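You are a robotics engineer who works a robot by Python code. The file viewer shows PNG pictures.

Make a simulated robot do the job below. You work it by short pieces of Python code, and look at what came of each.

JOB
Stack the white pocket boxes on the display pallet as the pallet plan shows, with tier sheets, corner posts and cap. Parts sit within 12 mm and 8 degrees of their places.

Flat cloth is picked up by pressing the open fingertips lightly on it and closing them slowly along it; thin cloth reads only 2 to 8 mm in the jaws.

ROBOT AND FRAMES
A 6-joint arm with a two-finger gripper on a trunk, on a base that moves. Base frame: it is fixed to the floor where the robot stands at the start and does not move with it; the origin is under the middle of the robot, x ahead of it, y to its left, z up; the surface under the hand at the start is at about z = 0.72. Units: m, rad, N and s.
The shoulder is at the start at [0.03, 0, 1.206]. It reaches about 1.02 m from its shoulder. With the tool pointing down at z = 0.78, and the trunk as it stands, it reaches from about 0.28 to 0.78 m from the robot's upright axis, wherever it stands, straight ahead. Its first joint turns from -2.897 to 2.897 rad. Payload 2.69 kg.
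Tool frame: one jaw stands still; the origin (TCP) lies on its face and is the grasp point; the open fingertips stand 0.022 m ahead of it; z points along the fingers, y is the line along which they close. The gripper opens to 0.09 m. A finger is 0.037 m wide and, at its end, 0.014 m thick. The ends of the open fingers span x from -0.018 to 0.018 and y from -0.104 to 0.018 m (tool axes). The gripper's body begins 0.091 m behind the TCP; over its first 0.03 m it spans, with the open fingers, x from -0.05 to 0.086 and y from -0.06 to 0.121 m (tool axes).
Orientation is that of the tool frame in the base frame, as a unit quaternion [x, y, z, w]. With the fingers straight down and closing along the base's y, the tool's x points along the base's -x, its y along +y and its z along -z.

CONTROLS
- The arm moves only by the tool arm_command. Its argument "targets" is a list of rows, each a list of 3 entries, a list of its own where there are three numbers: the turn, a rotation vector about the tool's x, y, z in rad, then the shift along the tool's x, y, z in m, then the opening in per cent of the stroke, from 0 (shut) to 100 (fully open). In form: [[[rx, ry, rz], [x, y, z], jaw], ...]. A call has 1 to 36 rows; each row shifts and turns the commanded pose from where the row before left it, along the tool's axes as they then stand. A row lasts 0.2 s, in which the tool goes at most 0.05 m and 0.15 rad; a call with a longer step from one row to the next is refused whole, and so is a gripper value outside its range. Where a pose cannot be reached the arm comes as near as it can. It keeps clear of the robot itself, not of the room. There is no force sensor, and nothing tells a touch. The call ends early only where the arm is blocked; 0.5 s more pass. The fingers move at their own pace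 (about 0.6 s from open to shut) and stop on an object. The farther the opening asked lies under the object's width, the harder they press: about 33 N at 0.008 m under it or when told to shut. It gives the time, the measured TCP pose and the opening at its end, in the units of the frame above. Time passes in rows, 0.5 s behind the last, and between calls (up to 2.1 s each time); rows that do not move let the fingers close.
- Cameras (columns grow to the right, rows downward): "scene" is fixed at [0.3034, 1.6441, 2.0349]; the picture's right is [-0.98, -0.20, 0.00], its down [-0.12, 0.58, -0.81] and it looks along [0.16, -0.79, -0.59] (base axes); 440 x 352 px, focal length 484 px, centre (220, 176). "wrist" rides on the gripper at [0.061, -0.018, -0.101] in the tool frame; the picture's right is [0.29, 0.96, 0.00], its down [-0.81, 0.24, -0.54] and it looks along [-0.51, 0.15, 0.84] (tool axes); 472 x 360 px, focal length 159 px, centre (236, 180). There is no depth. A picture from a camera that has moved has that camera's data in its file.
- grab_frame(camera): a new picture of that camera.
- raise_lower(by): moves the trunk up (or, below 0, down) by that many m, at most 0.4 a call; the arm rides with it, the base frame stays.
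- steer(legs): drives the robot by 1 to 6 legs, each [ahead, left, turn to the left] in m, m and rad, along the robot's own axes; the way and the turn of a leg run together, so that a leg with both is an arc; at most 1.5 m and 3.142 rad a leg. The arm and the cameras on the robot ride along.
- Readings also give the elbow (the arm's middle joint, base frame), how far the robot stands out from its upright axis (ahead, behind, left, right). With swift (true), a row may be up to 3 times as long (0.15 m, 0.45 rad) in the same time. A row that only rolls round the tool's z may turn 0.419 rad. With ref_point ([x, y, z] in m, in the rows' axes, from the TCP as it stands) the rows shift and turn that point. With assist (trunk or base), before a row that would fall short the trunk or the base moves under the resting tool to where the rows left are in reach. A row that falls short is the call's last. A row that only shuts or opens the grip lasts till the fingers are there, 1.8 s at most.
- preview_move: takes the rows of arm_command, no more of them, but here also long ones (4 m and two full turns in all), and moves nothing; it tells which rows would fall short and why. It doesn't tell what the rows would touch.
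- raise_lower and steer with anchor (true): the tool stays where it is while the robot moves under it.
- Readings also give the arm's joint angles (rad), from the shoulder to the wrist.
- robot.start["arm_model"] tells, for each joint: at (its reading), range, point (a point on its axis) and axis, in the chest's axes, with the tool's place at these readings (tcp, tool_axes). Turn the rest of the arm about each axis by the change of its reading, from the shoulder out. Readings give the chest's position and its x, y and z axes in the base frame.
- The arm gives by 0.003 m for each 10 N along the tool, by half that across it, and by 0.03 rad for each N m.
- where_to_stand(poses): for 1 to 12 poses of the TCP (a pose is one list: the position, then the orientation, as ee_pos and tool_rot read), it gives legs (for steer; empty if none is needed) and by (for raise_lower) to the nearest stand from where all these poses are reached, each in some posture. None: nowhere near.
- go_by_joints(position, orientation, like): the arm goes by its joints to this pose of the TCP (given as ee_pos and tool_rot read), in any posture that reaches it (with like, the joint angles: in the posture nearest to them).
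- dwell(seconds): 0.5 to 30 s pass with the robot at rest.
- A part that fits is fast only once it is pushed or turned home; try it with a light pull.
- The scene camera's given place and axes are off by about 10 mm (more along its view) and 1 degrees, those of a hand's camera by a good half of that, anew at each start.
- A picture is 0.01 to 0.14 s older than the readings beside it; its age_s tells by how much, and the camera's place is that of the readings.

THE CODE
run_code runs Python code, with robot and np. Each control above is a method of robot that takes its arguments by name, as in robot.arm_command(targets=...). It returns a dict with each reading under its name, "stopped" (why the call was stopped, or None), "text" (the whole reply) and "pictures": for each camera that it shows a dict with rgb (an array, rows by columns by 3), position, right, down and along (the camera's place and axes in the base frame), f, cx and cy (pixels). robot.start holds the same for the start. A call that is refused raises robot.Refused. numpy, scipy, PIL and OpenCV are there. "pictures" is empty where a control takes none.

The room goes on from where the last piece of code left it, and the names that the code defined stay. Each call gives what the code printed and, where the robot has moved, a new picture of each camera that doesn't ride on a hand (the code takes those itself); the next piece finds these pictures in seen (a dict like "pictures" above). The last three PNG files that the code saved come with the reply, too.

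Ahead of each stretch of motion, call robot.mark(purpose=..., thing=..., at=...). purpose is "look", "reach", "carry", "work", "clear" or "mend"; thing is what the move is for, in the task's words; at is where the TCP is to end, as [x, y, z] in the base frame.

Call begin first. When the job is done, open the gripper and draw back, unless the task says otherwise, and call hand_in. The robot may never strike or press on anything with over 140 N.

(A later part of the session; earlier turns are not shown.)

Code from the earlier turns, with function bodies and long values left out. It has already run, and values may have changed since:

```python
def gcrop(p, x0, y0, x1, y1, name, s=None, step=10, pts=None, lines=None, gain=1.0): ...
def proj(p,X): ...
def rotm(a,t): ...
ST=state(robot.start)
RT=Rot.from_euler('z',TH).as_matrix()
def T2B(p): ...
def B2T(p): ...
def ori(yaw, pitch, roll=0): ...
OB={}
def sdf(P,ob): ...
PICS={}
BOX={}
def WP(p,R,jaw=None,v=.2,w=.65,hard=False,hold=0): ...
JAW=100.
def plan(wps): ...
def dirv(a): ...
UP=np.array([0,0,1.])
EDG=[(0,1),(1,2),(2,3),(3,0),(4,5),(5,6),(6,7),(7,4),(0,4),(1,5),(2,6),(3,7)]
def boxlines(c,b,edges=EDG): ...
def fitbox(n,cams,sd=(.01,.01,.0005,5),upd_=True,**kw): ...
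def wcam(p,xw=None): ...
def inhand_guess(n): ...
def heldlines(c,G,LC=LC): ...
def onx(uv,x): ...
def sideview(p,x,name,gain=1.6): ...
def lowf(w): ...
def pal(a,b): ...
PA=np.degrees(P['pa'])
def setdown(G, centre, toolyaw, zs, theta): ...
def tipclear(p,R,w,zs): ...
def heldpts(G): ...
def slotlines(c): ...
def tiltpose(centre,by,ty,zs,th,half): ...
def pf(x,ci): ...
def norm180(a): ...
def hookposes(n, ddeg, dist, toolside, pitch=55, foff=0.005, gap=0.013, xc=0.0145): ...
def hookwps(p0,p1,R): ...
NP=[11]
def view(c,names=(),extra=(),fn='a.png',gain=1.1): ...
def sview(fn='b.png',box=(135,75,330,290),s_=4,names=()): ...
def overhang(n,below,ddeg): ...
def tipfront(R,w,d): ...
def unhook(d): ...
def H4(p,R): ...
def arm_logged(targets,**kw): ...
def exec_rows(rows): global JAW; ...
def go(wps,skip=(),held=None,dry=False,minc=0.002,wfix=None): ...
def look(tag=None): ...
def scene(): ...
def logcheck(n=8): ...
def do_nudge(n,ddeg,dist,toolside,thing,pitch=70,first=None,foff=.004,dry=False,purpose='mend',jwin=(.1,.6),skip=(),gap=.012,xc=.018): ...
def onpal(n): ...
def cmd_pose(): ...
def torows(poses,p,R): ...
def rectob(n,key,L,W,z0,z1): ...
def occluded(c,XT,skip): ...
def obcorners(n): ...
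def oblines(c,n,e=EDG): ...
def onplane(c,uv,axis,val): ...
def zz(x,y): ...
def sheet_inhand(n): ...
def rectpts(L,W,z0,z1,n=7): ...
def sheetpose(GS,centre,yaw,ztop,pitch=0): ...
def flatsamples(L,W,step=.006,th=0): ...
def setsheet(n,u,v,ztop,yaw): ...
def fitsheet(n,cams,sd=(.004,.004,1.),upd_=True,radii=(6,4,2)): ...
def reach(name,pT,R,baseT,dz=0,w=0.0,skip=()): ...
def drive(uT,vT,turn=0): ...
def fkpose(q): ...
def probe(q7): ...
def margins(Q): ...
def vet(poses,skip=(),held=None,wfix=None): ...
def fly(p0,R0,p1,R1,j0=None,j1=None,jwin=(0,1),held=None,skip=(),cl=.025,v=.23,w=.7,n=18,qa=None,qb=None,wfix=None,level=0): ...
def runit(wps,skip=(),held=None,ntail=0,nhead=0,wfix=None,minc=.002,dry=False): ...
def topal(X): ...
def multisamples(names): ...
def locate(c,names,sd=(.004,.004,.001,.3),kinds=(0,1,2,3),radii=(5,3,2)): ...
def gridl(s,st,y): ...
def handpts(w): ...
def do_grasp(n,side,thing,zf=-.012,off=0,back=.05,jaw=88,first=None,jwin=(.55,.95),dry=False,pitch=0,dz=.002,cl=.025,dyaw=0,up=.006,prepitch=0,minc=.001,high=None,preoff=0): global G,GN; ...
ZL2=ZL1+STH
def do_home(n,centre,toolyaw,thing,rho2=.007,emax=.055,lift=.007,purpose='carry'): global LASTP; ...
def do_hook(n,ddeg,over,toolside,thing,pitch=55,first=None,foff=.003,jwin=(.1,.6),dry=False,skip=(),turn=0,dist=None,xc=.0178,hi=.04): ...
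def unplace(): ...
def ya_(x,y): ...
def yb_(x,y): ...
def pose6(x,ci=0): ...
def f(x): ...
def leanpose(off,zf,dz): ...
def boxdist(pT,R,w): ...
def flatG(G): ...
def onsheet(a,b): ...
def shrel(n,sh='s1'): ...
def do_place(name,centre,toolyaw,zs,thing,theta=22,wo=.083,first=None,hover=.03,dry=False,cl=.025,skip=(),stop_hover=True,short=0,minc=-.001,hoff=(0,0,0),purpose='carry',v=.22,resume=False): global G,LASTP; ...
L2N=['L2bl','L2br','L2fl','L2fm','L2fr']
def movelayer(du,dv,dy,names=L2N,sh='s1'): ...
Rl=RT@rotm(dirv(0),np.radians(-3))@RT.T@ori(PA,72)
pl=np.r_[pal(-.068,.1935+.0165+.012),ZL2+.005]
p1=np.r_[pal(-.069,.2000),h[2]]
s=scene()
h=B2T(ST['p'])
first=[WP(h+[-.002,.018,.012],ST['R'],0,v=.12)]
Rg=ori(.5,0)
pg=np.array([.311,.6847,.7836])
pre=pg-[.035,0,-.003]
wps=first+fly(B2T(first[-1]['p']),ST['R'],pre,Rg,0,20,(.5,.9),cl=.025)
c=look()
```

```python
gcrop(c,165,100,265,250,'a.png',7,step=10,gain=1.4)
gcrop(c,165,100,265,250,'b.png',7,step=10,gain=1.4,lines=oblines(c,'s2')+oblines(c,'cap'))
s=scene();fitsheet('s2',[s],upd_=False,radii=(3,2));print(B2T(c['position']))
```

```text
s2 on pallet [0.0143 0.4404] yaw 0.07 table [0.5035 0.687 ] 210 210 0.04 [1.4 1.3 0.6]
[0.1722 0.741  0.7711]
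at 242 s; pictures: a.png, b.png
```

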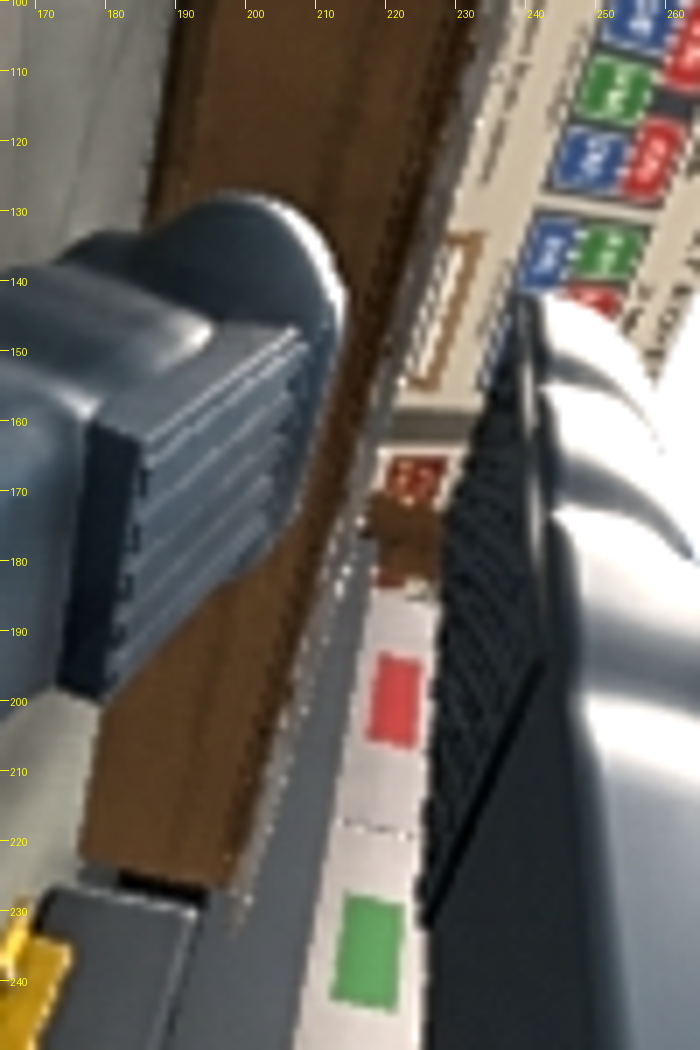

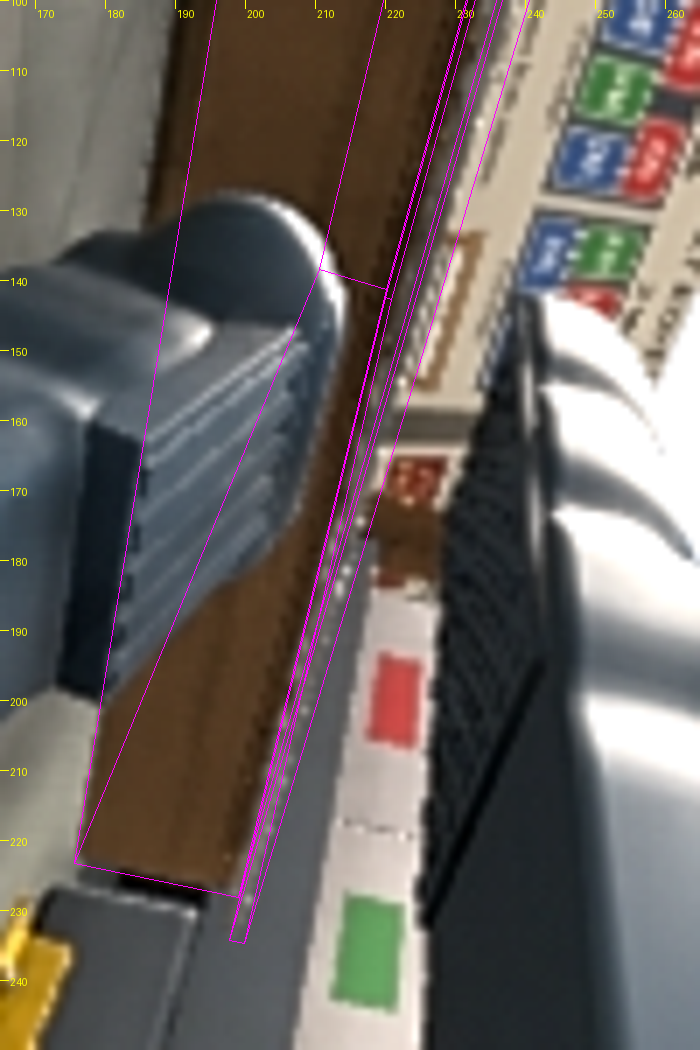

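```python
Z=[0,0,0]
pg=np.array([.3148,.6847,.7787])
robot.mark(purpose='reach',thing='second tier sheet',at=T2B(pg).tolist())
poses=plan([WP([.300,.6847,.7835],Rg,18,v=.1),WP([.311,.6847,.7815],Rg,15,v=.05),WP(pg,Rg,8,v=.03,hard=True)])
vet(poses)
exec_rows(torows(poses,ST['p'],ST['R'])+[[Z,Z,0]])
c=look();print(B2T(ST['p']),ST['w'])
gcrop(c,165,100,265,250,'a.png',6,step=10,gain=1.4)
assert .002<ST['w']<.005
h=B2T(ST['p']);p1=h-dirv(.5)*.028
robot.mark(purpose='work',thing='second tier sheet: draw it out for a deeper grip',at=T2B(p1).tolist())
exec_rows(torows(plan([WP(p1,ST['R'],0,v=.07)]),ST['p'],ST['R']))
c=look();s=scene();print(B2T(ST['p']),ST['w']);setsheet('s2',.5035+(B2T(ST['p'])-h)[0],.687,.7790,.5);fitsheet('s2',[s],radii=(4,3,2))
gcrop(s,80,220,260,340,'b.png',5,step=20,lines=oblines(s,'s2',EDG[4:8])+oblines(s,'cap',EDG[4:8]))
```

```text
rows 5 dq 0.03 margin 0.28 near [(-0.001, 'cap', 'mov', 4), (-0.001, 's2', 'fix', 4), (0.028, 'table', 'mov', 2), (0.045, 'battens', 'mov', 3)] 
t 243.3 T [0.3149 0.6848 0.7779] yaw 0.5 pitch -0.0 roll 0.2 w 0.0 q [-1.42  1.6   0.    1.67  1.64 -1.56  1.7 ] base [0.0827 0.2785] -0.003 cz 1.2064
[0.3148 0.6852 0.7778] 0.0
Traceback (most recent call last):
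  File "code119", line 9, in <module>
    assert .002<ST['w']<.005
           ^^^^^^^^^^^^^^^^^
AssertionError
at 243 s; pictures: scene, a.png
```

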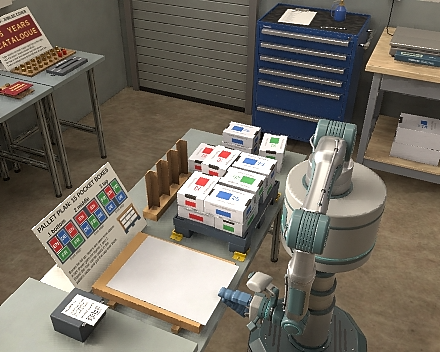

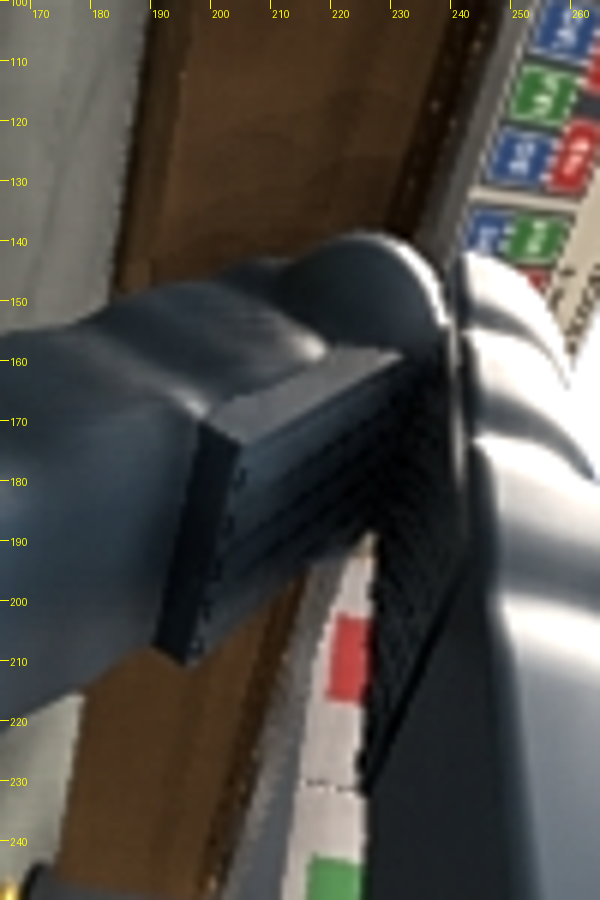

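```python
s=scene();fitsheet('s2',[s],upd_=False,radii=(5,3,2))
gcrop(s,170,250,270,340,'b.png',10,step=10,lines=oblines(s,'s2',EDG[4:8])+oblines(s,'cap',EDG[4:8]),gain=.9)
gcrop(c,130,0,330,300,'a.png',4,step=20,gain=1.4,lines=oblines(c,'s2',EDG[4:8])+oblines(c,'cap'))
print(ST['w'],robot.grab_frame(camera='scene').get('text','')[:600])
```

```text
s2 on pallet [0.0177 0.4367] yaw -0.97 table [0.507  0.6833] 208 209 0.05 [1.4 1.3 0.6]
0.0 taken
at 243 s; pictures: b.png, a.png
```

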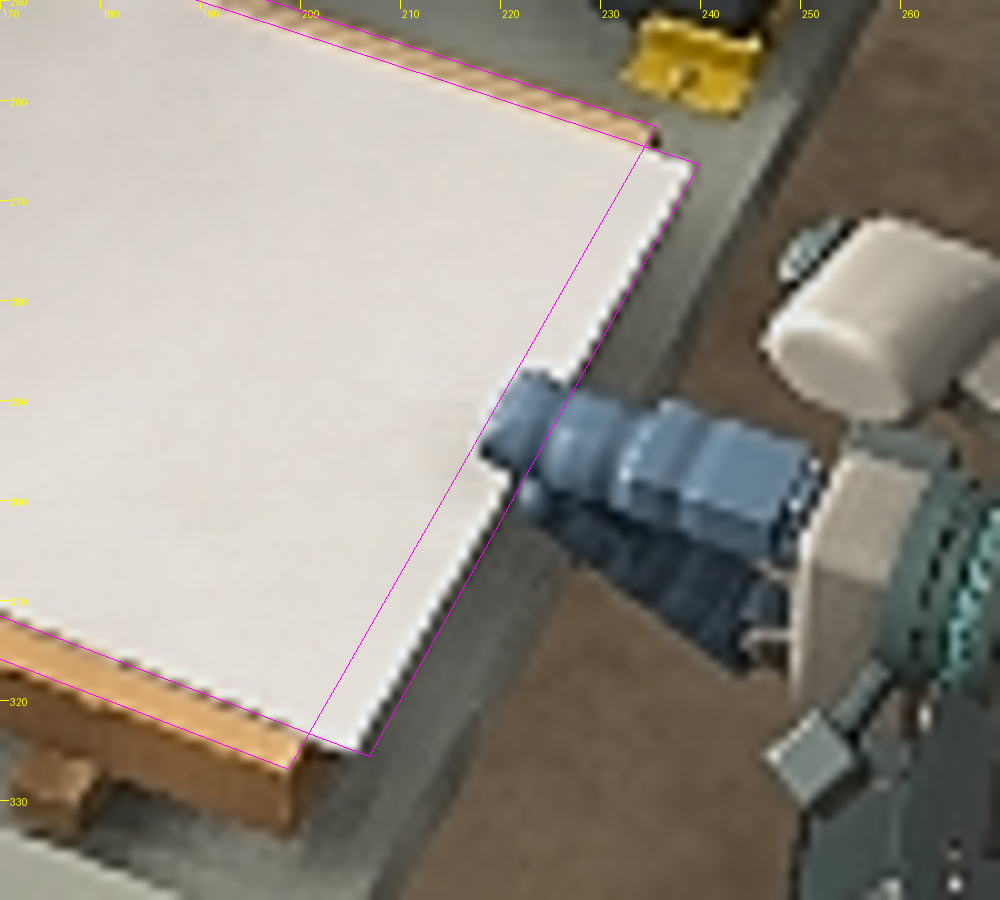

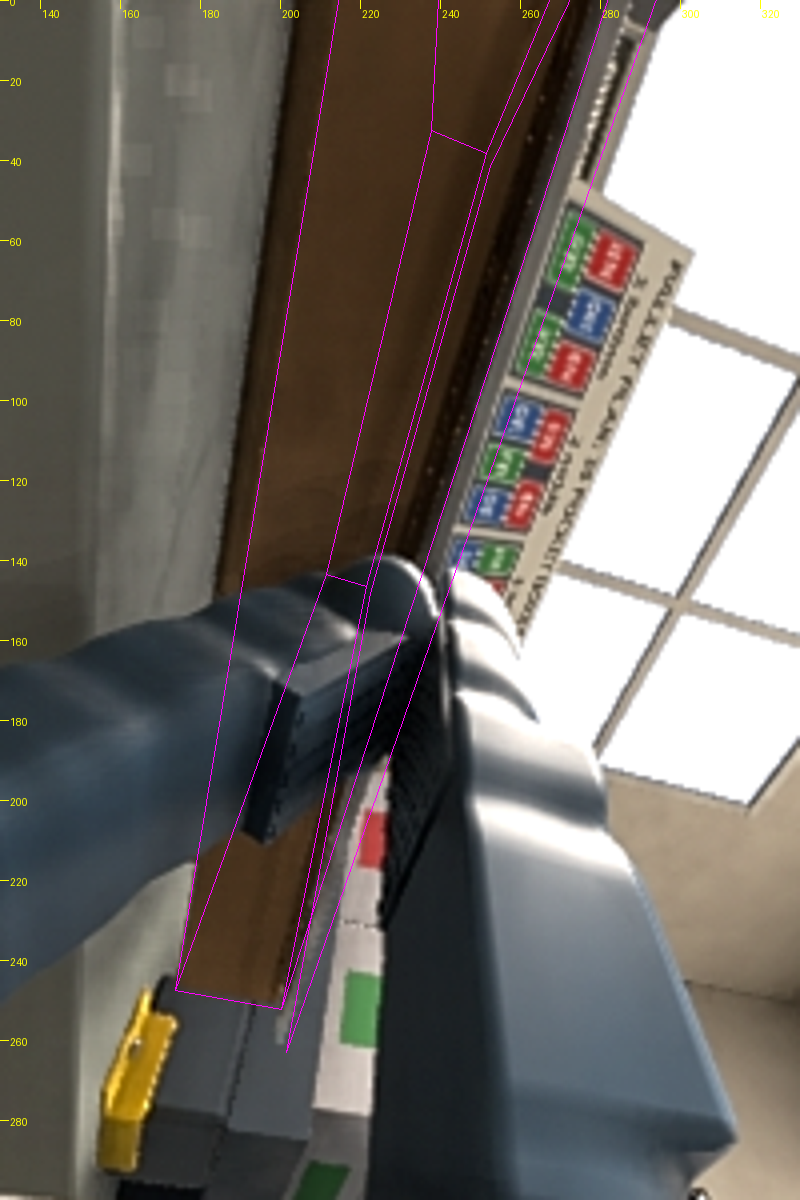

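```python
fitsheet('s2',[s],radii=(5,3,2))
h=B2T(ST['p']);piv=h+dirv(.5)*.010
R1=ori(.5,-11);p1=piv-B2T(R1[:,2])*.010+UP*.002
robot.mark(purpose='mend',thing='second tier sheet: bind its edge between the fingertips',at=T2B(p1).tolist())
poses=plan([WP(p1,R1,0,v=.05,w=.3)]);vet(poses,skip=('s2',))
exec_rows(torows(poses,ST['p'],ST['R']))
c=look();s=scene();print(B2T(ST['p']),ST['w'])
gcrop(s,80,220,260,340,'b.png',5,step=20,lines=oblines(s,'s2',EDG[4:8])+oblines(s,'cap',EDG[4:8]),gain=.9)
gcrop(c,130,0,330,300,'a.png',3,step=20,gain=1.4,lines=oblines(c,'s2',EDG[4:8]))
```

```text
s2 on pallet [0.0177 0.4367] yaw -0.97 table [0.507  0.6833] 208 209 0.05 [1.4 1.3 0.6]
rows 5 dq 0.05 margin 0.08 near [(0.001, 'cap', 'mov', 1), (0.029, 'table', 'mov', 4), (0.05, 'battens', 'mov', 0), (0.14, 'table2', 'cam', 4)] 
t 244.7 T [0.3149 0.6848 0.7774] yaw 0.6 pitch -11.1 roll -0.3 w 0.0 q [-1.41  1.71  0.    1.54  1.66 -1.76  1.68] base [0.0827 0.2785] -0.003 cz 1.2064
[0.3144 0.6852 0.7781] 0.0
at 245 s; pictures: scene, b.png, a.png
```

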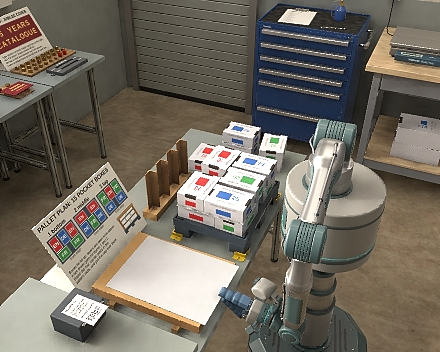

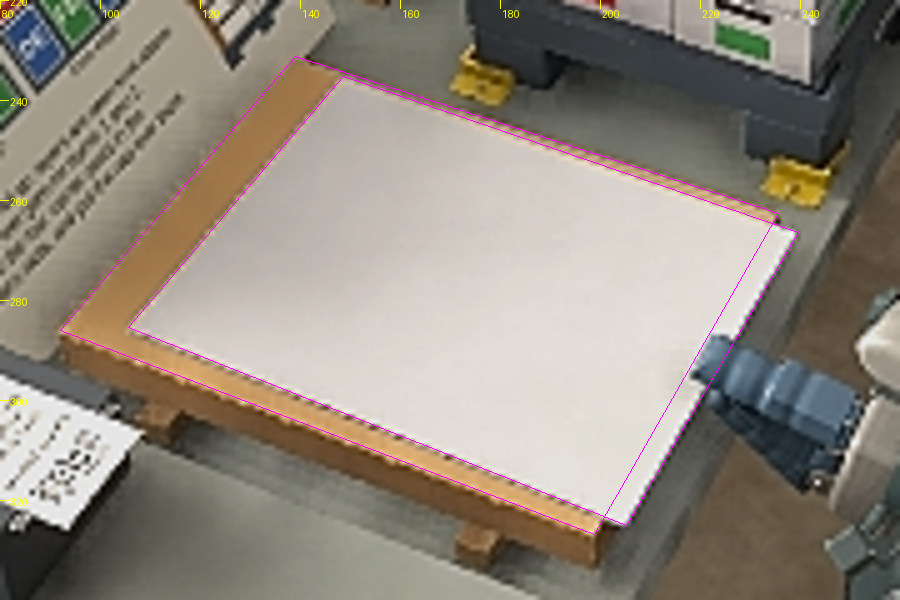

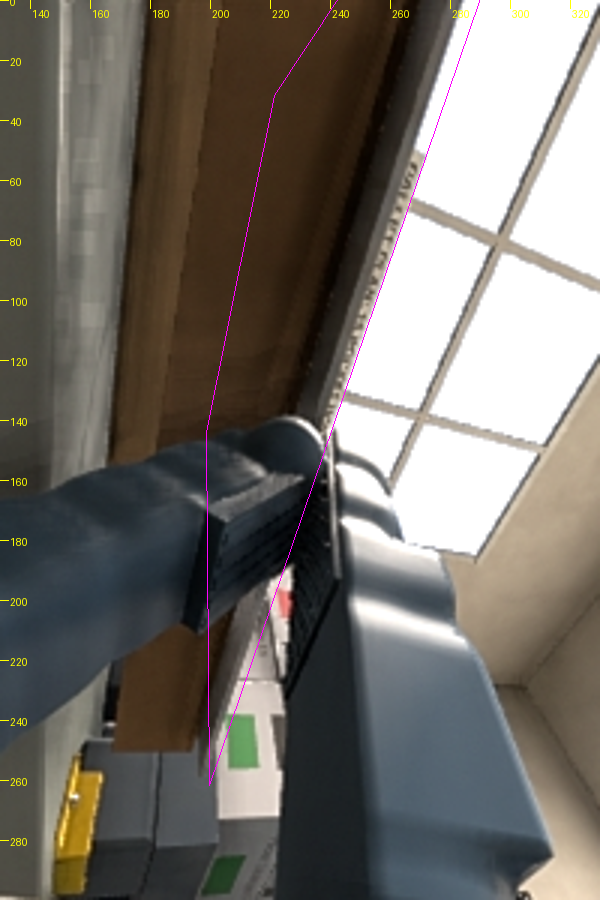

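```python
ks=['w%d'%i for i in range(NP[0]-3,NP[0])];cs=[wcam(PICS[k]) for k in ks]
for k,cc in zip(ks,cs):
    print(k,B2T(cc['position']),B2T(cc['tp']))
    g=cc['rgb'].astype(float)
    for row in(20,60,100):
        x0=int(proj(cc,T2B([.33,.75,.76])[None])[0,0])
        print(row,[(x,int(g[row,x].sum()/3)) for x in range(225 if row==100 else 235,290) if abs(g[row,x].sum()-g[row,x-1].sum())>30])
from PIL import Image
ims=[np.clip((cc['rgb'][0:140,160:300].astype(float)/255)**.6*255*1.1,0,255).astype(np.uint8) for cc in cs]
Image.fromarray(np.hstack(ims)).resize((140*3*4,140*4),Image.BICUBIC).save('a.png')
```

```text
w69 [0.1722 0.741  0.7711] [0.277  0.6839 0.7865]
20 [(252, 27), (256, 41), (257, 72), (261, 83), (263, 65), (264, 104), (265, 114), (266, 100), (267, 136), (268, 73), (269, 129), (270, 146), (275, 94), (276, 75), (277, 128), (278, 145), (279, 131), (280, 96), (281, 113), (282, 81), (283, 35), (285, 89), (286, 110)]
60 [(240, 23), (245, 37), (246, 67), (250, 94), (251, 113), (252, 132), (253, 101), (254, 86), (255, 101), (256, 129), (264, 104), (265, 59), (266, 93), (267, 62), (269, 79), (270, 98), (271, 114), (272, 67), (275, 89), (276, 67), (278, 73), (279, 112), (280, 98), (281, 83), (284, 61), (285, 50), (286, 80), (287, 136)]
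100 [(233, 45), (234, 78), (235, 68), (237, 73), (238, 132), (239, 112), (240, 131), (241, 86), (243, 132), (251, 76), (253, 68), (255, 75), (256, 128), (257, 96), (258, 115), (259, 72), (260, 58), (261, 76), (262, 135), (264, 88), (268, 69), (269, 58), (270, 71), (271, 137), (278, 88), (280, 128), (283, 213), (284, 224)]
w70 [0.2098 0.742  0.7626] [0.3148 0.6852 0.7778]
20 [(266, 8), (271, 18), (275, 50), (276, 67), (280, 81), (281, 99), (282, 69), (283, 28), (285, 67), (286, 99)]
60 [(254, 4), (259, 21), (262, 41), (263, 68), (267, 102), (268, 67), (271, 52), (272, 65), (273, 108), (274, 95), (276, 61), (277, 77), (278, 57), (279, 80), (280, 59), (283, 91), (284, 79), (288, 53)]
100 [(240, 18), (249, 42), (250, 65), (254, 97), (255, 65), (256, 84), (257, 66), (264, 61), (267, 71), (268, 91), (269, 112), (274, 116), (282, 110), (284, 129), (287, 156), (288, 206)]
w71 [0.2143 0.7418 0.7425] [0.3144 0.6852 0.7781]
20 [(259, 7), (272, 48), (273, 67), (277, 115), (278, 218)]
60 [(247, 8), (259, 38), (260, 65), (264, 103), (265, 60), (266, 78), (267, 127), (269, 199), (270, 212)]
100 [(246, 33), (247, 62), (250, 75), (251, 121), (253, 107), (254, 131), (255, 199), (256, 211), (285, 130), (286, 77), (287, 114)]
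at 245 s; pictures: a.png
```

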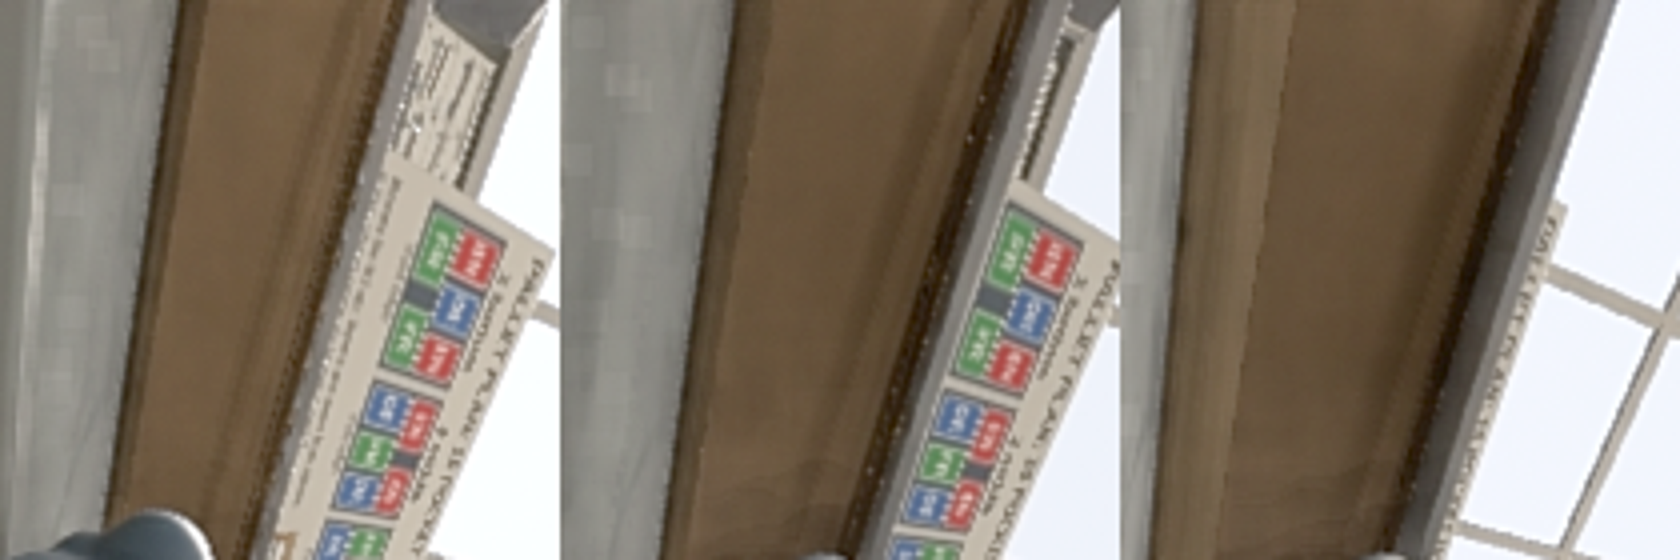

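```python
def uz(cc,x,y):
    o=B2T(cc['position']);r=cc['along']+cc['right']*(x-cc['cx'])/cc['f']+cc['down']*(y-cc['cy'])/cc['f'];r=B2T(r);return o,r/r[0]
def rowprof(cc,row,x0,x1): return [int(v) for v in cc['rgb'][row,x0:x1].astype(float).mean(1)]
for i,(x0,x1) in enumerate(((236,254),(250,270),(245,268))): print(i,x0,rowprof(cs[i],60,x0,x1))
for i,(x0,x1) in enumerate(((186,204),(188,206),(172,202))): print(i,x0,rowprof(cs[i],60,x0,x1))
def zat(cc,x,y,us=(.315,.32,.325,.33,.335,.34,.345,.35)):
    o,r=uz(cc,x,y);return np.round([o[2]+r[2]*(u-o[0]) for u in us],4),round(o[1]+r[1]*(.33-o[0]),3)
print('top',zat(cs[0],249.6,60),zat(cs[1],266.5,60),zat(cs[2],263.6,60),sep='\n')
print('bot',zat(cs[0],245.3,60),zat(cs[1],262,60),zat(cs[2],259,60),sep='\n')
```

```text
0 236 [37, 37, 38, 36, 23, 27, 22, 18, 23, 37, 67, 74, 73, 76, 94, 113, 132, 101]
1 250 [23, 24, 23, 18, 4, 5, 8, 6, 10, 21, 23, 25, 41, 68, 70, 67, 71, 102, 67, 67]
2 245 [20, 18, 8, 5, 5, 5, 6, 14, 17, 19, 20, 22, 24, 26, 38, 65, 69, 67, 73, 103, 60, 78, 127]
0 186 [81, 81, 79, 75, 72, 69, 68, 66, 56, 51, 19, 15, 24, 28, 23, 23, 35, 42]
1 188 [70, 68, 68, 65, 62, 57, 59, 31, 12, 17, 22, 27, 26, 22, 23, 25, 33, 34]
2 172 [61, 52, 18, 12, 25, 30, 35, 36, 36, 32, 32, 35, 37, 36, 41, 41, 42, 46, 46, 47, 48, 46, 45, 38, 33, 32, 33, 33, 33, 33]
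top
(array([0.7773, 0.7775, 0.7777, 0.778 , 0.7782, 0.7784, 0.7786, 0.7788]), np.float64(0.756))
(array([0.776 , 0.7766, 0.7773, 0.7779, 0.7785, 0.7792, 0.7798, 0.7804]), np.float64(0.757))
(array([0.7743, 0.7759, 0.7775, 0.779 , 0.7806, 0.7822, 0.7838, 0.7853]), np.float64(0.757))
bot
(array([0.7744, 0.7745, 0.7746, 0.7747, 0.7748, 0.7749, 0.775 , 0.7751]), np.float64(0.755))
(array([0.7737, 0.7742, 0.7748, 0.7753, 0.7758, 0.7763, 0.7769, 0.7774]), np.float64(0.756))
(array([0.7719, 0.7734, 0.7748, 0.7763, 0.7777, 0.7792, 0.7806, 0.7821]), np.float64(0.756))
at 245 s; pictures: none, as the robot has not moved
```

```python
def uat(cc,x,y,z):
    o,r=uz(cc,x,y);t=(z-o[2])/r[2];return np.round(o+r*t,4)
print('cap top edge',uat(cs[2],251.7,60,.7747),uat(cs[1],258.6,60,.7747))
for row in(20,100): print(row,rowprof(cs[2],row,235 if row==100 else 255,252 if row==100 else 274))
print('cap bottom',zat(cs[0],201.6,60),zat(cs[1],203.5,60),zat(cs[2],194.6,60),sep='\n')
print('batten bottom',zat(cs[0],195.5,60,us=(.37,.38,.39,.4,.41,.42)),zat(cs[1],194.8,60,us=(.37,.38,.39,.4,.41,.42)),zat(cs[2],173.4,60,us=(.37,.38,.39,.4,.41,.42)),sep='\n')
gcrop(cs[2],150,190,230,275,'a.png',10,step=10,gain=1.5)
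```

```text
cap top edge [0.3409 0.7553 0.7747] [0.3456 0.7574 0.7747]
20 [22, 22, 23, 20, 7, 6, 7, 6, 7, 15, 20, 22, 26, 29, 35, 36, 37, 48, 67]
100 [10, 6, 6, 5, 10, 15, 17, 20, 22, 23, 22, 33, 62, 66, 64, 75, 121]
cap bottom
(array([0.7444, 0.7435, 0.7425, 0.7416, 0.7407, 0.7397, 0.7388, 0.7378]), np.float64(0.745))
(array([0.7441, 0.7432, 0.7423, 0.7415, 0.7406, 0.7397, 0.7388, 0.7379]), np.float64(0.746))
(array([0.7404, 0.7403, 0.7402, 0.74  , 0.7399, 0.7398, 0.7397, 0.7396]), np.float64(0.744))
batten bottom
(array([0.7283, 0.7261, 0.724 , 0.7218, 0.7197, 0.7175]), np.float64(0.743))
(array([0.7277, 0.7255, 0.7234, 0.7212, 0.719 , 0.7168]), np.float64(0.744))
(array([0.7244, 0.7232, 0.722 , 0.7209, 0.7197, 0.7185]), np.float64(0.74))
at 245 s; pictures: a.png
```

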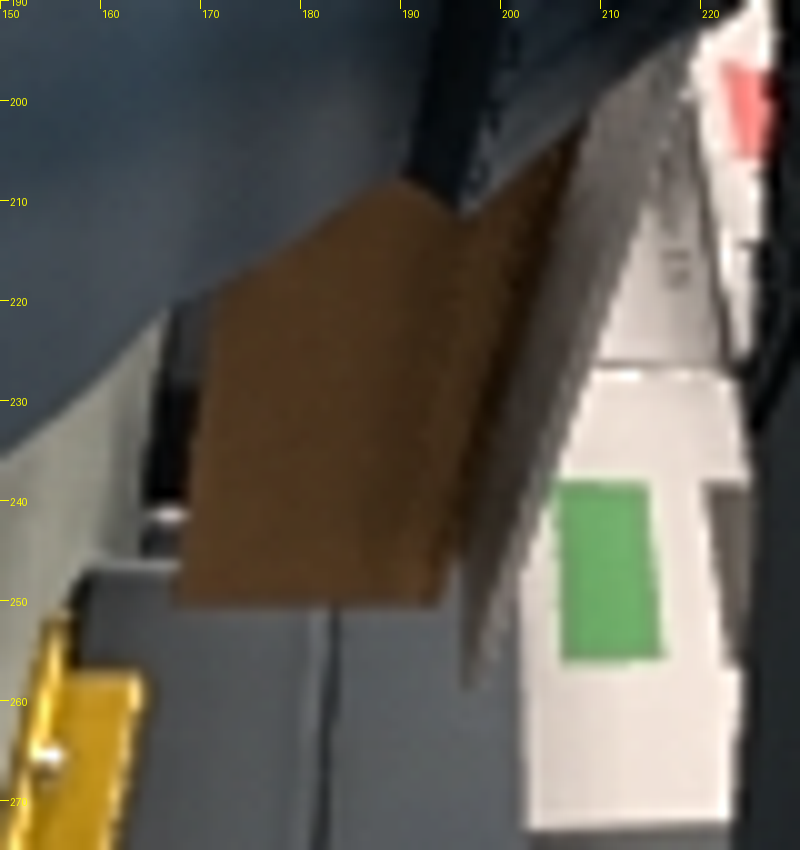

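```python
setsheet('s2',.5093,.6833,.7777,-.5);OB['cap']=(np.array([.540,.6862,.7572]),np.array([.199,.149,.0175]),.5)
OB['battens']=(np.array([.54,.686,.729]),np.array([.13,.17,.0105]),0)
th=32;Rf=ori(.5,th);d=dirv(.5)
for w in(.008,.012,.016,.024): print(w,tipfront(Rf,w,d))
uT=.341-.0012-tipfront(Rf,.013,d);zT=.7777+.0012+.022*np.sin(np.radians(th));pf_=np.array([uT,.6847,zT]);print(pf_)
robot.mark(purpose='mend',thing='second tier sheet: pinch its edge with the hand pitched down',at=T2B(pf_).tolist())
wps=[WP([.310,.6847,.7795],ori(.5,-2),10,v=.05,w=.5),WP([.316,.6847,.787],ori(.5,15),22,v=.05,w=.55),WP(pf_+[-.003,0,.003],ori(.5,30),28,v=.05,w=.55),WP(pf_,Rf,28,v=.03,hard=True)]
poses=plan(wps);vet(poses)
for p,R,j in poses:
    P_,lab=handpts(j*.0009);X=(P_@R.T+p)@RT;print(np.round(B2T(p),4),round(j),'s2 %.4f cap %.4f'%(sdf(X,OB['s2']).min(),sdf(X,OB['cap']).min()))
exec_rows(torows(poses,ST['p'],ST['R'])+[[Z,Z,20.],[Z,Z,12.],[Z,Z,0]])
c=look();s=scene();print(B2T(ST['p']),ST['w']);fitsheet('s2',[s],upd_=False,radii=(4,3,2))
gcrop(s,170,250,270,340,'b.png',8,step=10,gain=.9)
gcrop(c,130,60,330,300,'a.png',4,step=20,gain=1.2,lines=oblines(c,'s2',EDG[4:8]))
```

```text
0.008 0.012917577436090103
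0.012 0.011235170458292247
0.016 0.009366009642955126
0.024 0.0050808046204513764
[0.329  0.6847 0.7906]
rows 9 dq 0.10 margin 0.12 near [(-0.001, 's2', 'mov', 0), (0.003, 'cap', 'mov', 0), (0.023, 'table', 'mov', 8), (0.074, 'battens', 'fix', 8)] 
[0.3131 0.685  0.7785] 3 s2 -0.0008 cap 0.0026
[0.3112 0.6848 0.7796] 8 s2 0.0029 cap 0.0034
[0.3116 0.6847 0.7815] 13 s2 0.0028 cap 0.0038
[0.3136 0.6847 0.784 ] 17 s2 0.0032 cap 0.0041
[0.316  0.6847 0.7866] 21 s2 0.0035 cap 0.0053
[0.3193 0.6847 0.7892] 24 s2 0.0040 cap 0.0065
[0.3232 0.6847 0.7917] 26 s2 0.0044 cap 0.0074
[0.3271 0.6847 0.7918] 28 s2 0.0030 cap 0.0060
[0.329  0.6847 0.7906] 28 s2 0.0012 cap 0.0042
t 248.8 T [0.3285 0.6854 0.7901] yaw 0.9 pitch 32.1 roll 0.4 w 0.0 q [-1.29  1.25  0.    2.    1.44 -1.02  1.71] base [0.0827 0.2785] -0.003 cz 1.2052
[0.328  0.685  0.7903] 0.0
s2 on pallet [0.0294 0.4352] yaw -0.82 table [0.5186 0.6819] 204 205 0.05 [1.5 1.3 0.6]
at 249 s; pictures: scene, b.png, a.png
```

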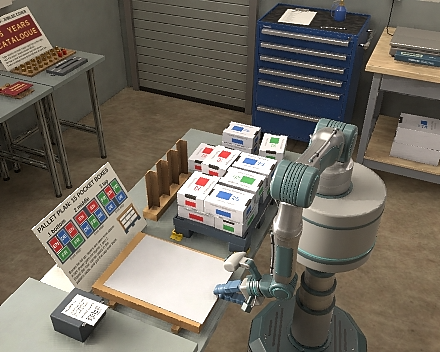

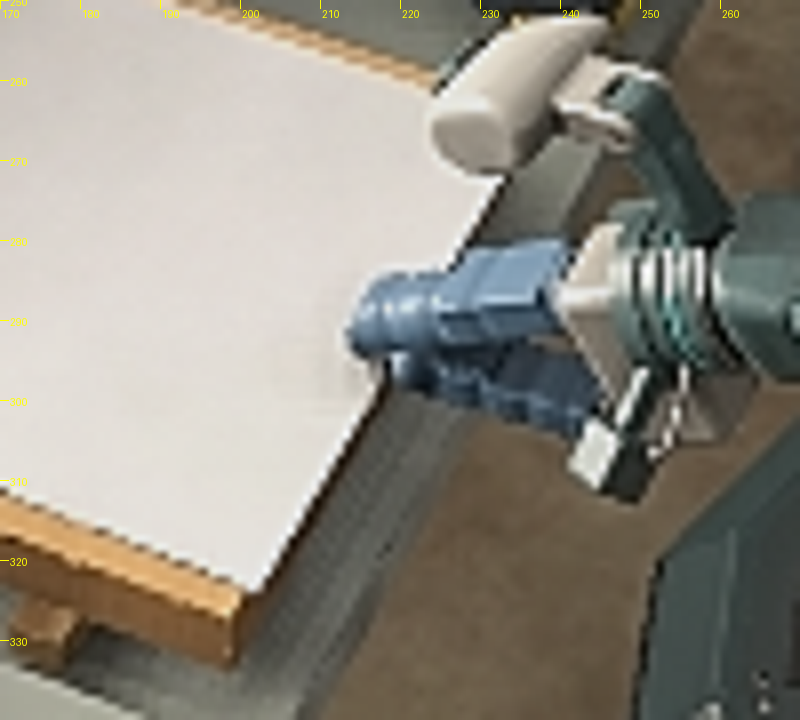

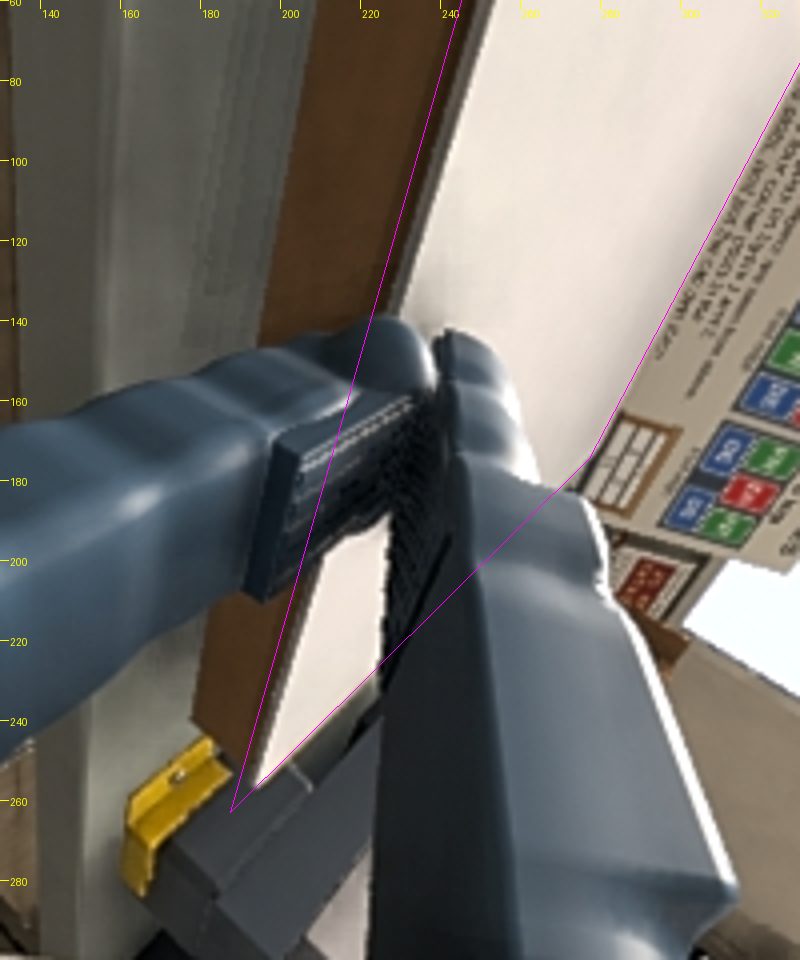

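```python
print(uat(c,232.5,130,.7777),uat(c,248.5,80,.7777),uat(c,194.5,256,.7777))
setsheet('s2',.5212,.6819,.7777,-.4)
def tipTCP(tip,R): return np.array(tip)-B2T(R[:,2])*.022
for th,w in((56,.085),(60,.085),(60,.09),(65,.09)):
    R=ori(0,th)
    for ut in(.385,.395,.405):
        p=tipTCP([ut,.683,.7777],R);P_,lab=handpts(w);X=(P_@R.T+T2B(p))@RT;m=np.array(lab)!='fix'
        print(th,w,ut,[round(float(sdf(X[m],OB[k]).min()),4) for k in('s2','cap','table')])
reach('press',tipTCP([.395,.683,.7777],ori(0,60)),ori(0,60),(.0827,.2785),w=.088)
```

```text
[0.3331 0.7116 0.7777] [0.3341 0.7438 0.7777] [0.3335 0.5498 0.7777]
56 0.085 0.385 [0.0375, 0.037, 0.0277]
56 0.085 0.395 [0.0278, 0.027, 0.0199]
56 0.085 0.405 [0.0183, 0.017, 0.014]
60 0.085 0.385 [0.0369, 0.0386, 0.0337]
60 0.085 0.395 [0.0273, 0.0286, 0.0266]
60 0.085 0.405 [0.0174, 0.0186, 0.0213]
60 0.09 0.385 [0.0415, 0.0437, 0.0387]
60 0.09 0.395 [0.0315, 0.0337, 0.0308]
60 0.09 0.405 [0.0215, 0.0237, 0.0246]
65 0.09 0.385 [0.0404, 0.0451, 0.0463]
65 0.09 0.395 [0.0308, 0.0351, 0.0392]
65 0.09 0.405 [0.0215, 0.0251, 0.0336]
press [-0.96  1.05  2.05  1.28 -0.51  1.48] margin 0.52 [(-0.0, 's2', 'fix'), (0.003, 'cap', 'fix')]
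at 249 s; pictures: none, as the robot has not moved
```

```python
setsheet('s2',.5195,.6835,.7777,-.2)
R=ori(0,58);pp=tipTCP([.400,.6835,.7777],R)
robot.mark(purpose='mend',thing='second tier sheet: press the pad on it to draw it out',at=T2B(pp).tolist())
wps=[WP([.326,.685,.795],ori(.5,35),45,v=.05,w=.25),WP([.345,.6845,.806],ori(0,48),90,v=.06,w=.5),WP(pp+UP*.008-[.004,0,0],R,98,v=.1,w=.55),WP(pp-UP*.003,R,98,v=.03,hard=True)]
poses=plan(wps);vet(poses)
for p,R_,j in poses:
    P_,lab=handpts(j*.0009);X=(P_@R_.T+p)@RT;m=np.array(lab)!='fix';print(np.round(B2T(p),4),round(j),[round(float(sdf(X[m],OB[k]).min()),4) for k in('s2','cap','table')],'fix %.4f'%sdf(X[~m],OB['s2']).min())
```

```text
rows 9 dq 0.09 margin 0.48 near [(-0.0, 'cap', 'fix', 8), (-0.0, 's2', 'fix', 7), (0.014, 'table', 'mov', 1), (0.037, 'battens', 'fix', 8)] 
[0.3271 0.685  0.7923] 20 [0.0071, 0.0061, 0.0324] fix 0.0025
[0.3293 0.6849 0.7965] 50 [0.0293, 0.0251, 0.014] fix 0.0056
[0.3362 0.6847 0.8009] 69 [0.0399, 0.039, 0.0221] fix 0.0085
[0.3455 0.6845 0.8044] 85 [0.046, 0.0483, 0.0332] fix 0.0106
[0.3601 0.6841 0.8054] 93 [0.0416, 0.0451, 0.0353] fix 0.0104
[0.3769 0.6837 0.8043] 96 [0.0309, 0.0347, 0.0315] fix 0.0083
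[0.3856 0.6835 0.801 ] 98 [0.0259, 0.0289, 0.0279] fix 0.0046
[0.3874 0.6835 0.7959] 98 [0.0245, 0.027, 0.0228] fix -0.0005
[0.3883 0.6835 0.7934] 98 [0.0243, 0.0261, 0.0202] fix 0.0000
at 249 s; pictures: none, as the robot has not moved
```

```python
exec_rows(torows(poses,ST['p'],ST['R']))
c=look();print('tip',B2T(ST['p']+ST['R'][:,2]*.022),'aim z',pp[2]-.003,B2T(ST['p']))
s0=scene();fitsheet('s2',[s0],upd_=False,radii=(4,3,2))
view(c,extra=oblines(c,'s2',EDG[4:8]))
```

```text
t 250.8 T [0.3883 0.6844 0.7968] yaw -0.7 pitch 58.1 roll -0.6 w 0.0866 q [-0.97  1.05  0.    2.05  1.26 -0.55  1.5 ] base [0.0827 0.2785] -0.003 cz 1.2056
tip [0.3998 0.6836 0.778 ] aim z 0.7933570581154413 [0.3882 0.6837 0.7967]
s2 on pallet [0.0294 0.4352] yaw -0.80 table [0.5187 0.682 ] 181 183 0.05 [1.6 1.4 0.6]
at 251 s; pictures: scene, a.png
```

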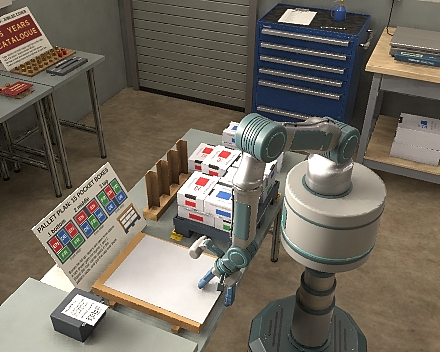

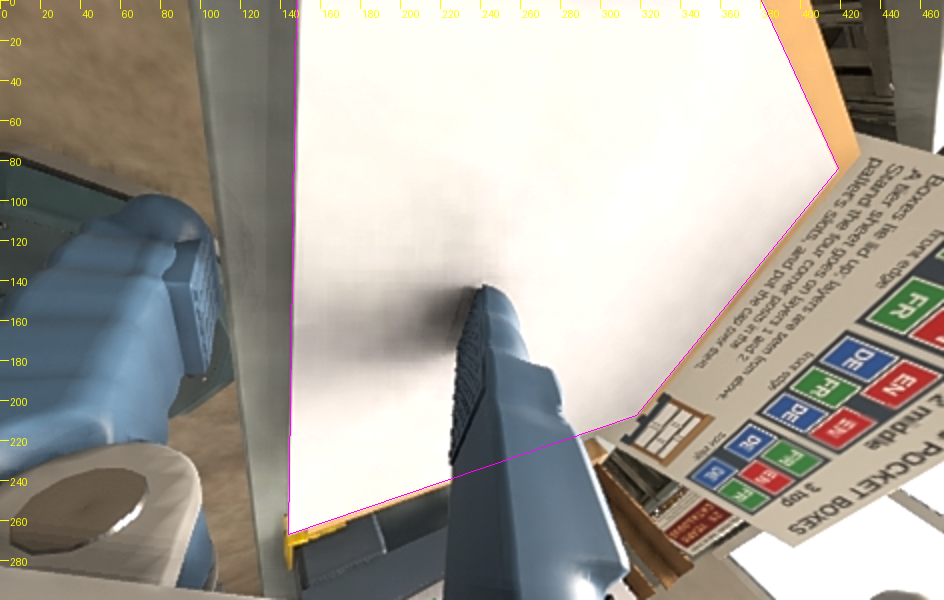

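```python
h=B2T(ST['p']);p1=h-dirv(0)*.042
robot.mark(purpose='mend',thing='second tier sheet: draw it out over the edge of the cap',at=T2B(p1).tolist())
exec_rows(torows(plan([WP(p1,ST['R'],JAW,v=.045)]),ST['p'],ST['R']))
c=look();s=scene();print('tip',B2T(ST['p']+ST['R'][:,2]*.022))
setsheet('s2',.5195-.04,.6835,.7777,-.2);fitsheet('s2',[c],upd_=False,radii=(9,6,3,2));fitsheet('s2',[s],upd_=False,radii=(5,3,2))
view(c,extra=oblines(c,'s2',EDG[4:8])+oblines(c,'cap',EDG[4:8]),gain=.9)
gcrop(s,80,220,260,345,'b.png',5,step=20,lines=oblines(s,'s2',EDG[4:8])+oblines(s,'cap',EDG[4:8]),gain=.9)
```

```text
t 252.3 T [0.3484 0.684  0.7941] yaw -0.4 pitch 57.9 roll -0.5 w 0.0866 q [-1.06  1.05  0.    2.09  1.3  -0.56  1.57] base [0.0827 0.2785] -0.003 cz 1.2055
tip [0.3604 0.6838 0.7761]
s2 on pallet [-0.0085  0.4403] yaw -0.59 table [0.4807 0.6867] 57 67 0.21 [0.2 0.9 0.2]
s2 on pallet [-0.0072  0.4345] yaw -1.58 table [0.4821 0.681 ] 174 184 0.15 [2.5 1.4 0.8]
at 252 s; pictures: scene, a.png, b.png
```

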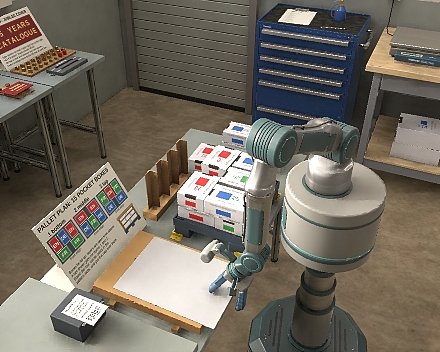

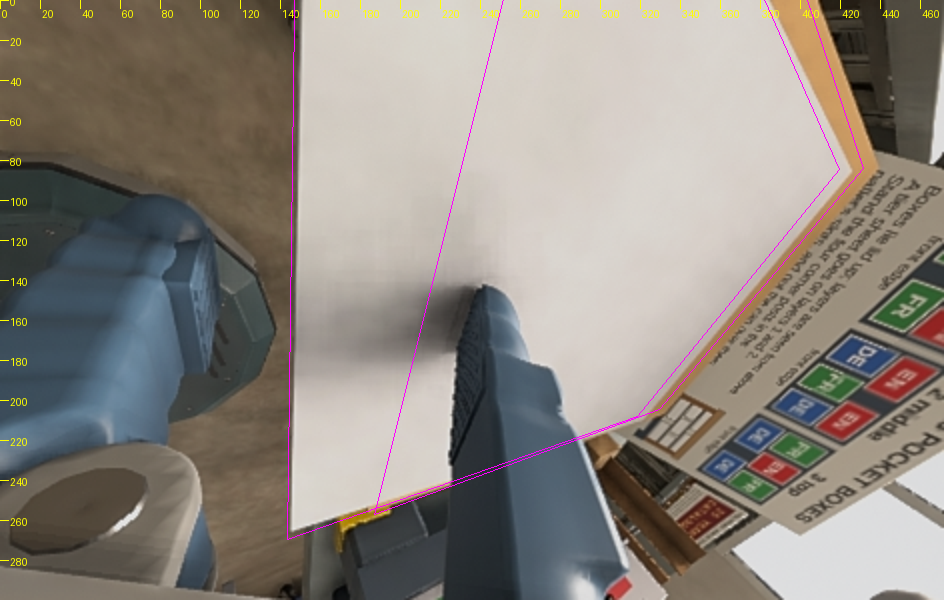

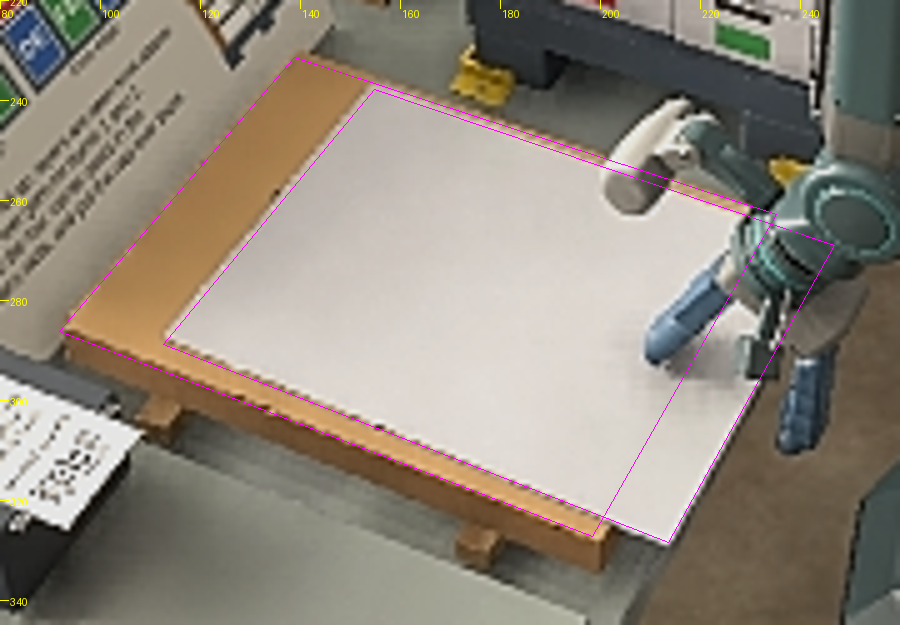

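```python
setsheet('s2',.4807,.6835,.7777,-.4);OB['cap']=(np.array([.535,.6862,.7572]),np.array([.199,.149,.0175]),.5)
h=B2T(ST['p']);Rg=ori(-.4,0);pg=np.array([.298,.6845,.7825])
wps=[WP(h+[-.001,0,.008],ST['R'],JAW,v=.035),WP([.325,.6845,.801],ori(-.4,42),75,v=.1,w=.55),WP([.300,.6845,.792],ori(-.4,18),40,v=.1,w=.55),WP(pg,Rg,20,v=.1,w=.5)]
poses=plan(wps);vet(poses)
for p,R_,j in poses:
    o=[]
    for dj in(-12,0,12):
        P_,lab=handpts(np.clip(j+dj,0,100)*.0009);X=(P_@R_.T+p)@RT;m=np.array(lab)!='fix';o.append([round(float(sdf(X[m],OB[k]).min()),3) for k in('s2','cap','table')])
    print(np.round(B2T(p),4),round(j),o,'fix %.4f'%sdf(X[~m],OB['s2']).min())
```

```text
rows 12 dq 0.11 margin 0.28 near [(0.002, 's2', 'fix', 0), (0.005, 'cap', 'fix', 0), (0.016, 'table', 'mov', 6), (0.064, 'battens', 'fix', 0)] 
[0.3483 0.6839 0.7981] 98 [[0.015, 0.05, 0.045], [0.024, 0.061, 0.055], [0.026, 0.063, 0.057]] fix 0.0017
[0.3442 0.684  0.8018] 94 [[0.016, 0.049, 0.044], [0.025, 0.06, 0.054], [0.029, 0.065, 0.059]] fix 0.0059
[0.3363 0.6842 0.8018] 86 [[0.016, 0.046, 0.037], [0.025, 0.056, 0.047], [0.034, 0.067, 0.056]] fix 0.0073
[0.3278 0.6844 0.801 ] 78 [[0.016, 0.041, 0.03], [0.025, 0.051, 0.038], [0.034, 0.062, 0.048]] fix 0.0081
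[0.3206 0.6845 0.7994] 69 [[0.016, 0.035, 0.023], [0.025, 0.045, 0.03], [0.034, 0.055, 0.039]] fix 0.0082
[0.3142 0.6845 0.7971] 60 [[0.016, 0.029, 0.019], [0.024, 0.038, 0.022], [0.033, 0.047, 0.029]] fix 0.0079
[0.3079 0.6845 0.7948] 51 [[0.013, 0.024, 0.021], [0.022, 0.031, 0.016], [0.032, 0.041, 0.022]] fix 0.0076
[0.3023 0.6845 0.7925] 43 [[0.009, 0.02, 0.025], [0.019, 0.026, 0.017], [0.029, 0.033, 0.014]] fix 0.0074
[0.2995 0.6845 0.7898] 35 [[0.005, 0.017, 0.029], [0.016, 0.019, 0.018], [0.026, 0.026, 0.011]] fix 0.0068
[0.2989 0.6845 0.7869] 29 [[0.003, 0.013, 0.033], [0.013, 0.014, 0.022], [0.024, 0.018, 0.01]] fix 0.0060
[0.2983 0.6845 0.784 ] 23 [[0.0, 0.012, 0.036], [0.011, 0.011, 0.025], [0.021, 0.011, 0.015]] fix 0.0052
[0.298  0.6845 0.7825] 20 [[-0.001, 0.012, 0.038], [0.009, 0.01, 0.027], [0.02, 0.009, 0.016]] fix 0.0048
at 252 s; pictures: none, as the robot has not moved
```

```python
robot.mark(purpose='reach',thing='second tier sheet',at=T2B([.308,.6845,.778]).tolist())
exec_rows(torows(poses,ST['p'],ST['R']))
c=look();s=scene();print(B2T(ST['p']),ST['w'])
fitsheet('s2',[s],upd_=False,radii=(5,3,2))
def capfit(cams,sd=(.004,.004,1.)):
    cc,hh,a=OB['cap'];return None
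gcrop(s,80,220,260,345,'b.png',5,step=20,lines=oblines(s,'s2',EDG[4:8])+oblines(s,'cap',EDG[4:8]),gain=.9)
gcrop(c,130,0,330,300,'a.png',4,step=20,gain=1.4,lines=oblines(c,'s2',EDG[4:8])+oblines(c,'cap',EDG[:4]))
```

```text
t 255.2 T [0.296  0.6827 0.783 ] yaw -0.5 pitch 0.4 roll 0.1 w 0.0173 q [-1.46  1.58  0.    1.67  1.71 -1.55  1.69] base [0.0827 0.2785] -0.003 cz 1.2058
[0.2961 0.6839 0.7822] 0.0173
s2 on pallet [-0.0093  0.4361] yaw -0.74 table [0.4799 0.6826] 208 208 0.05 [1.4 1.3 0.6]
at 255 s; pictures: scene, b.png, a.png
```

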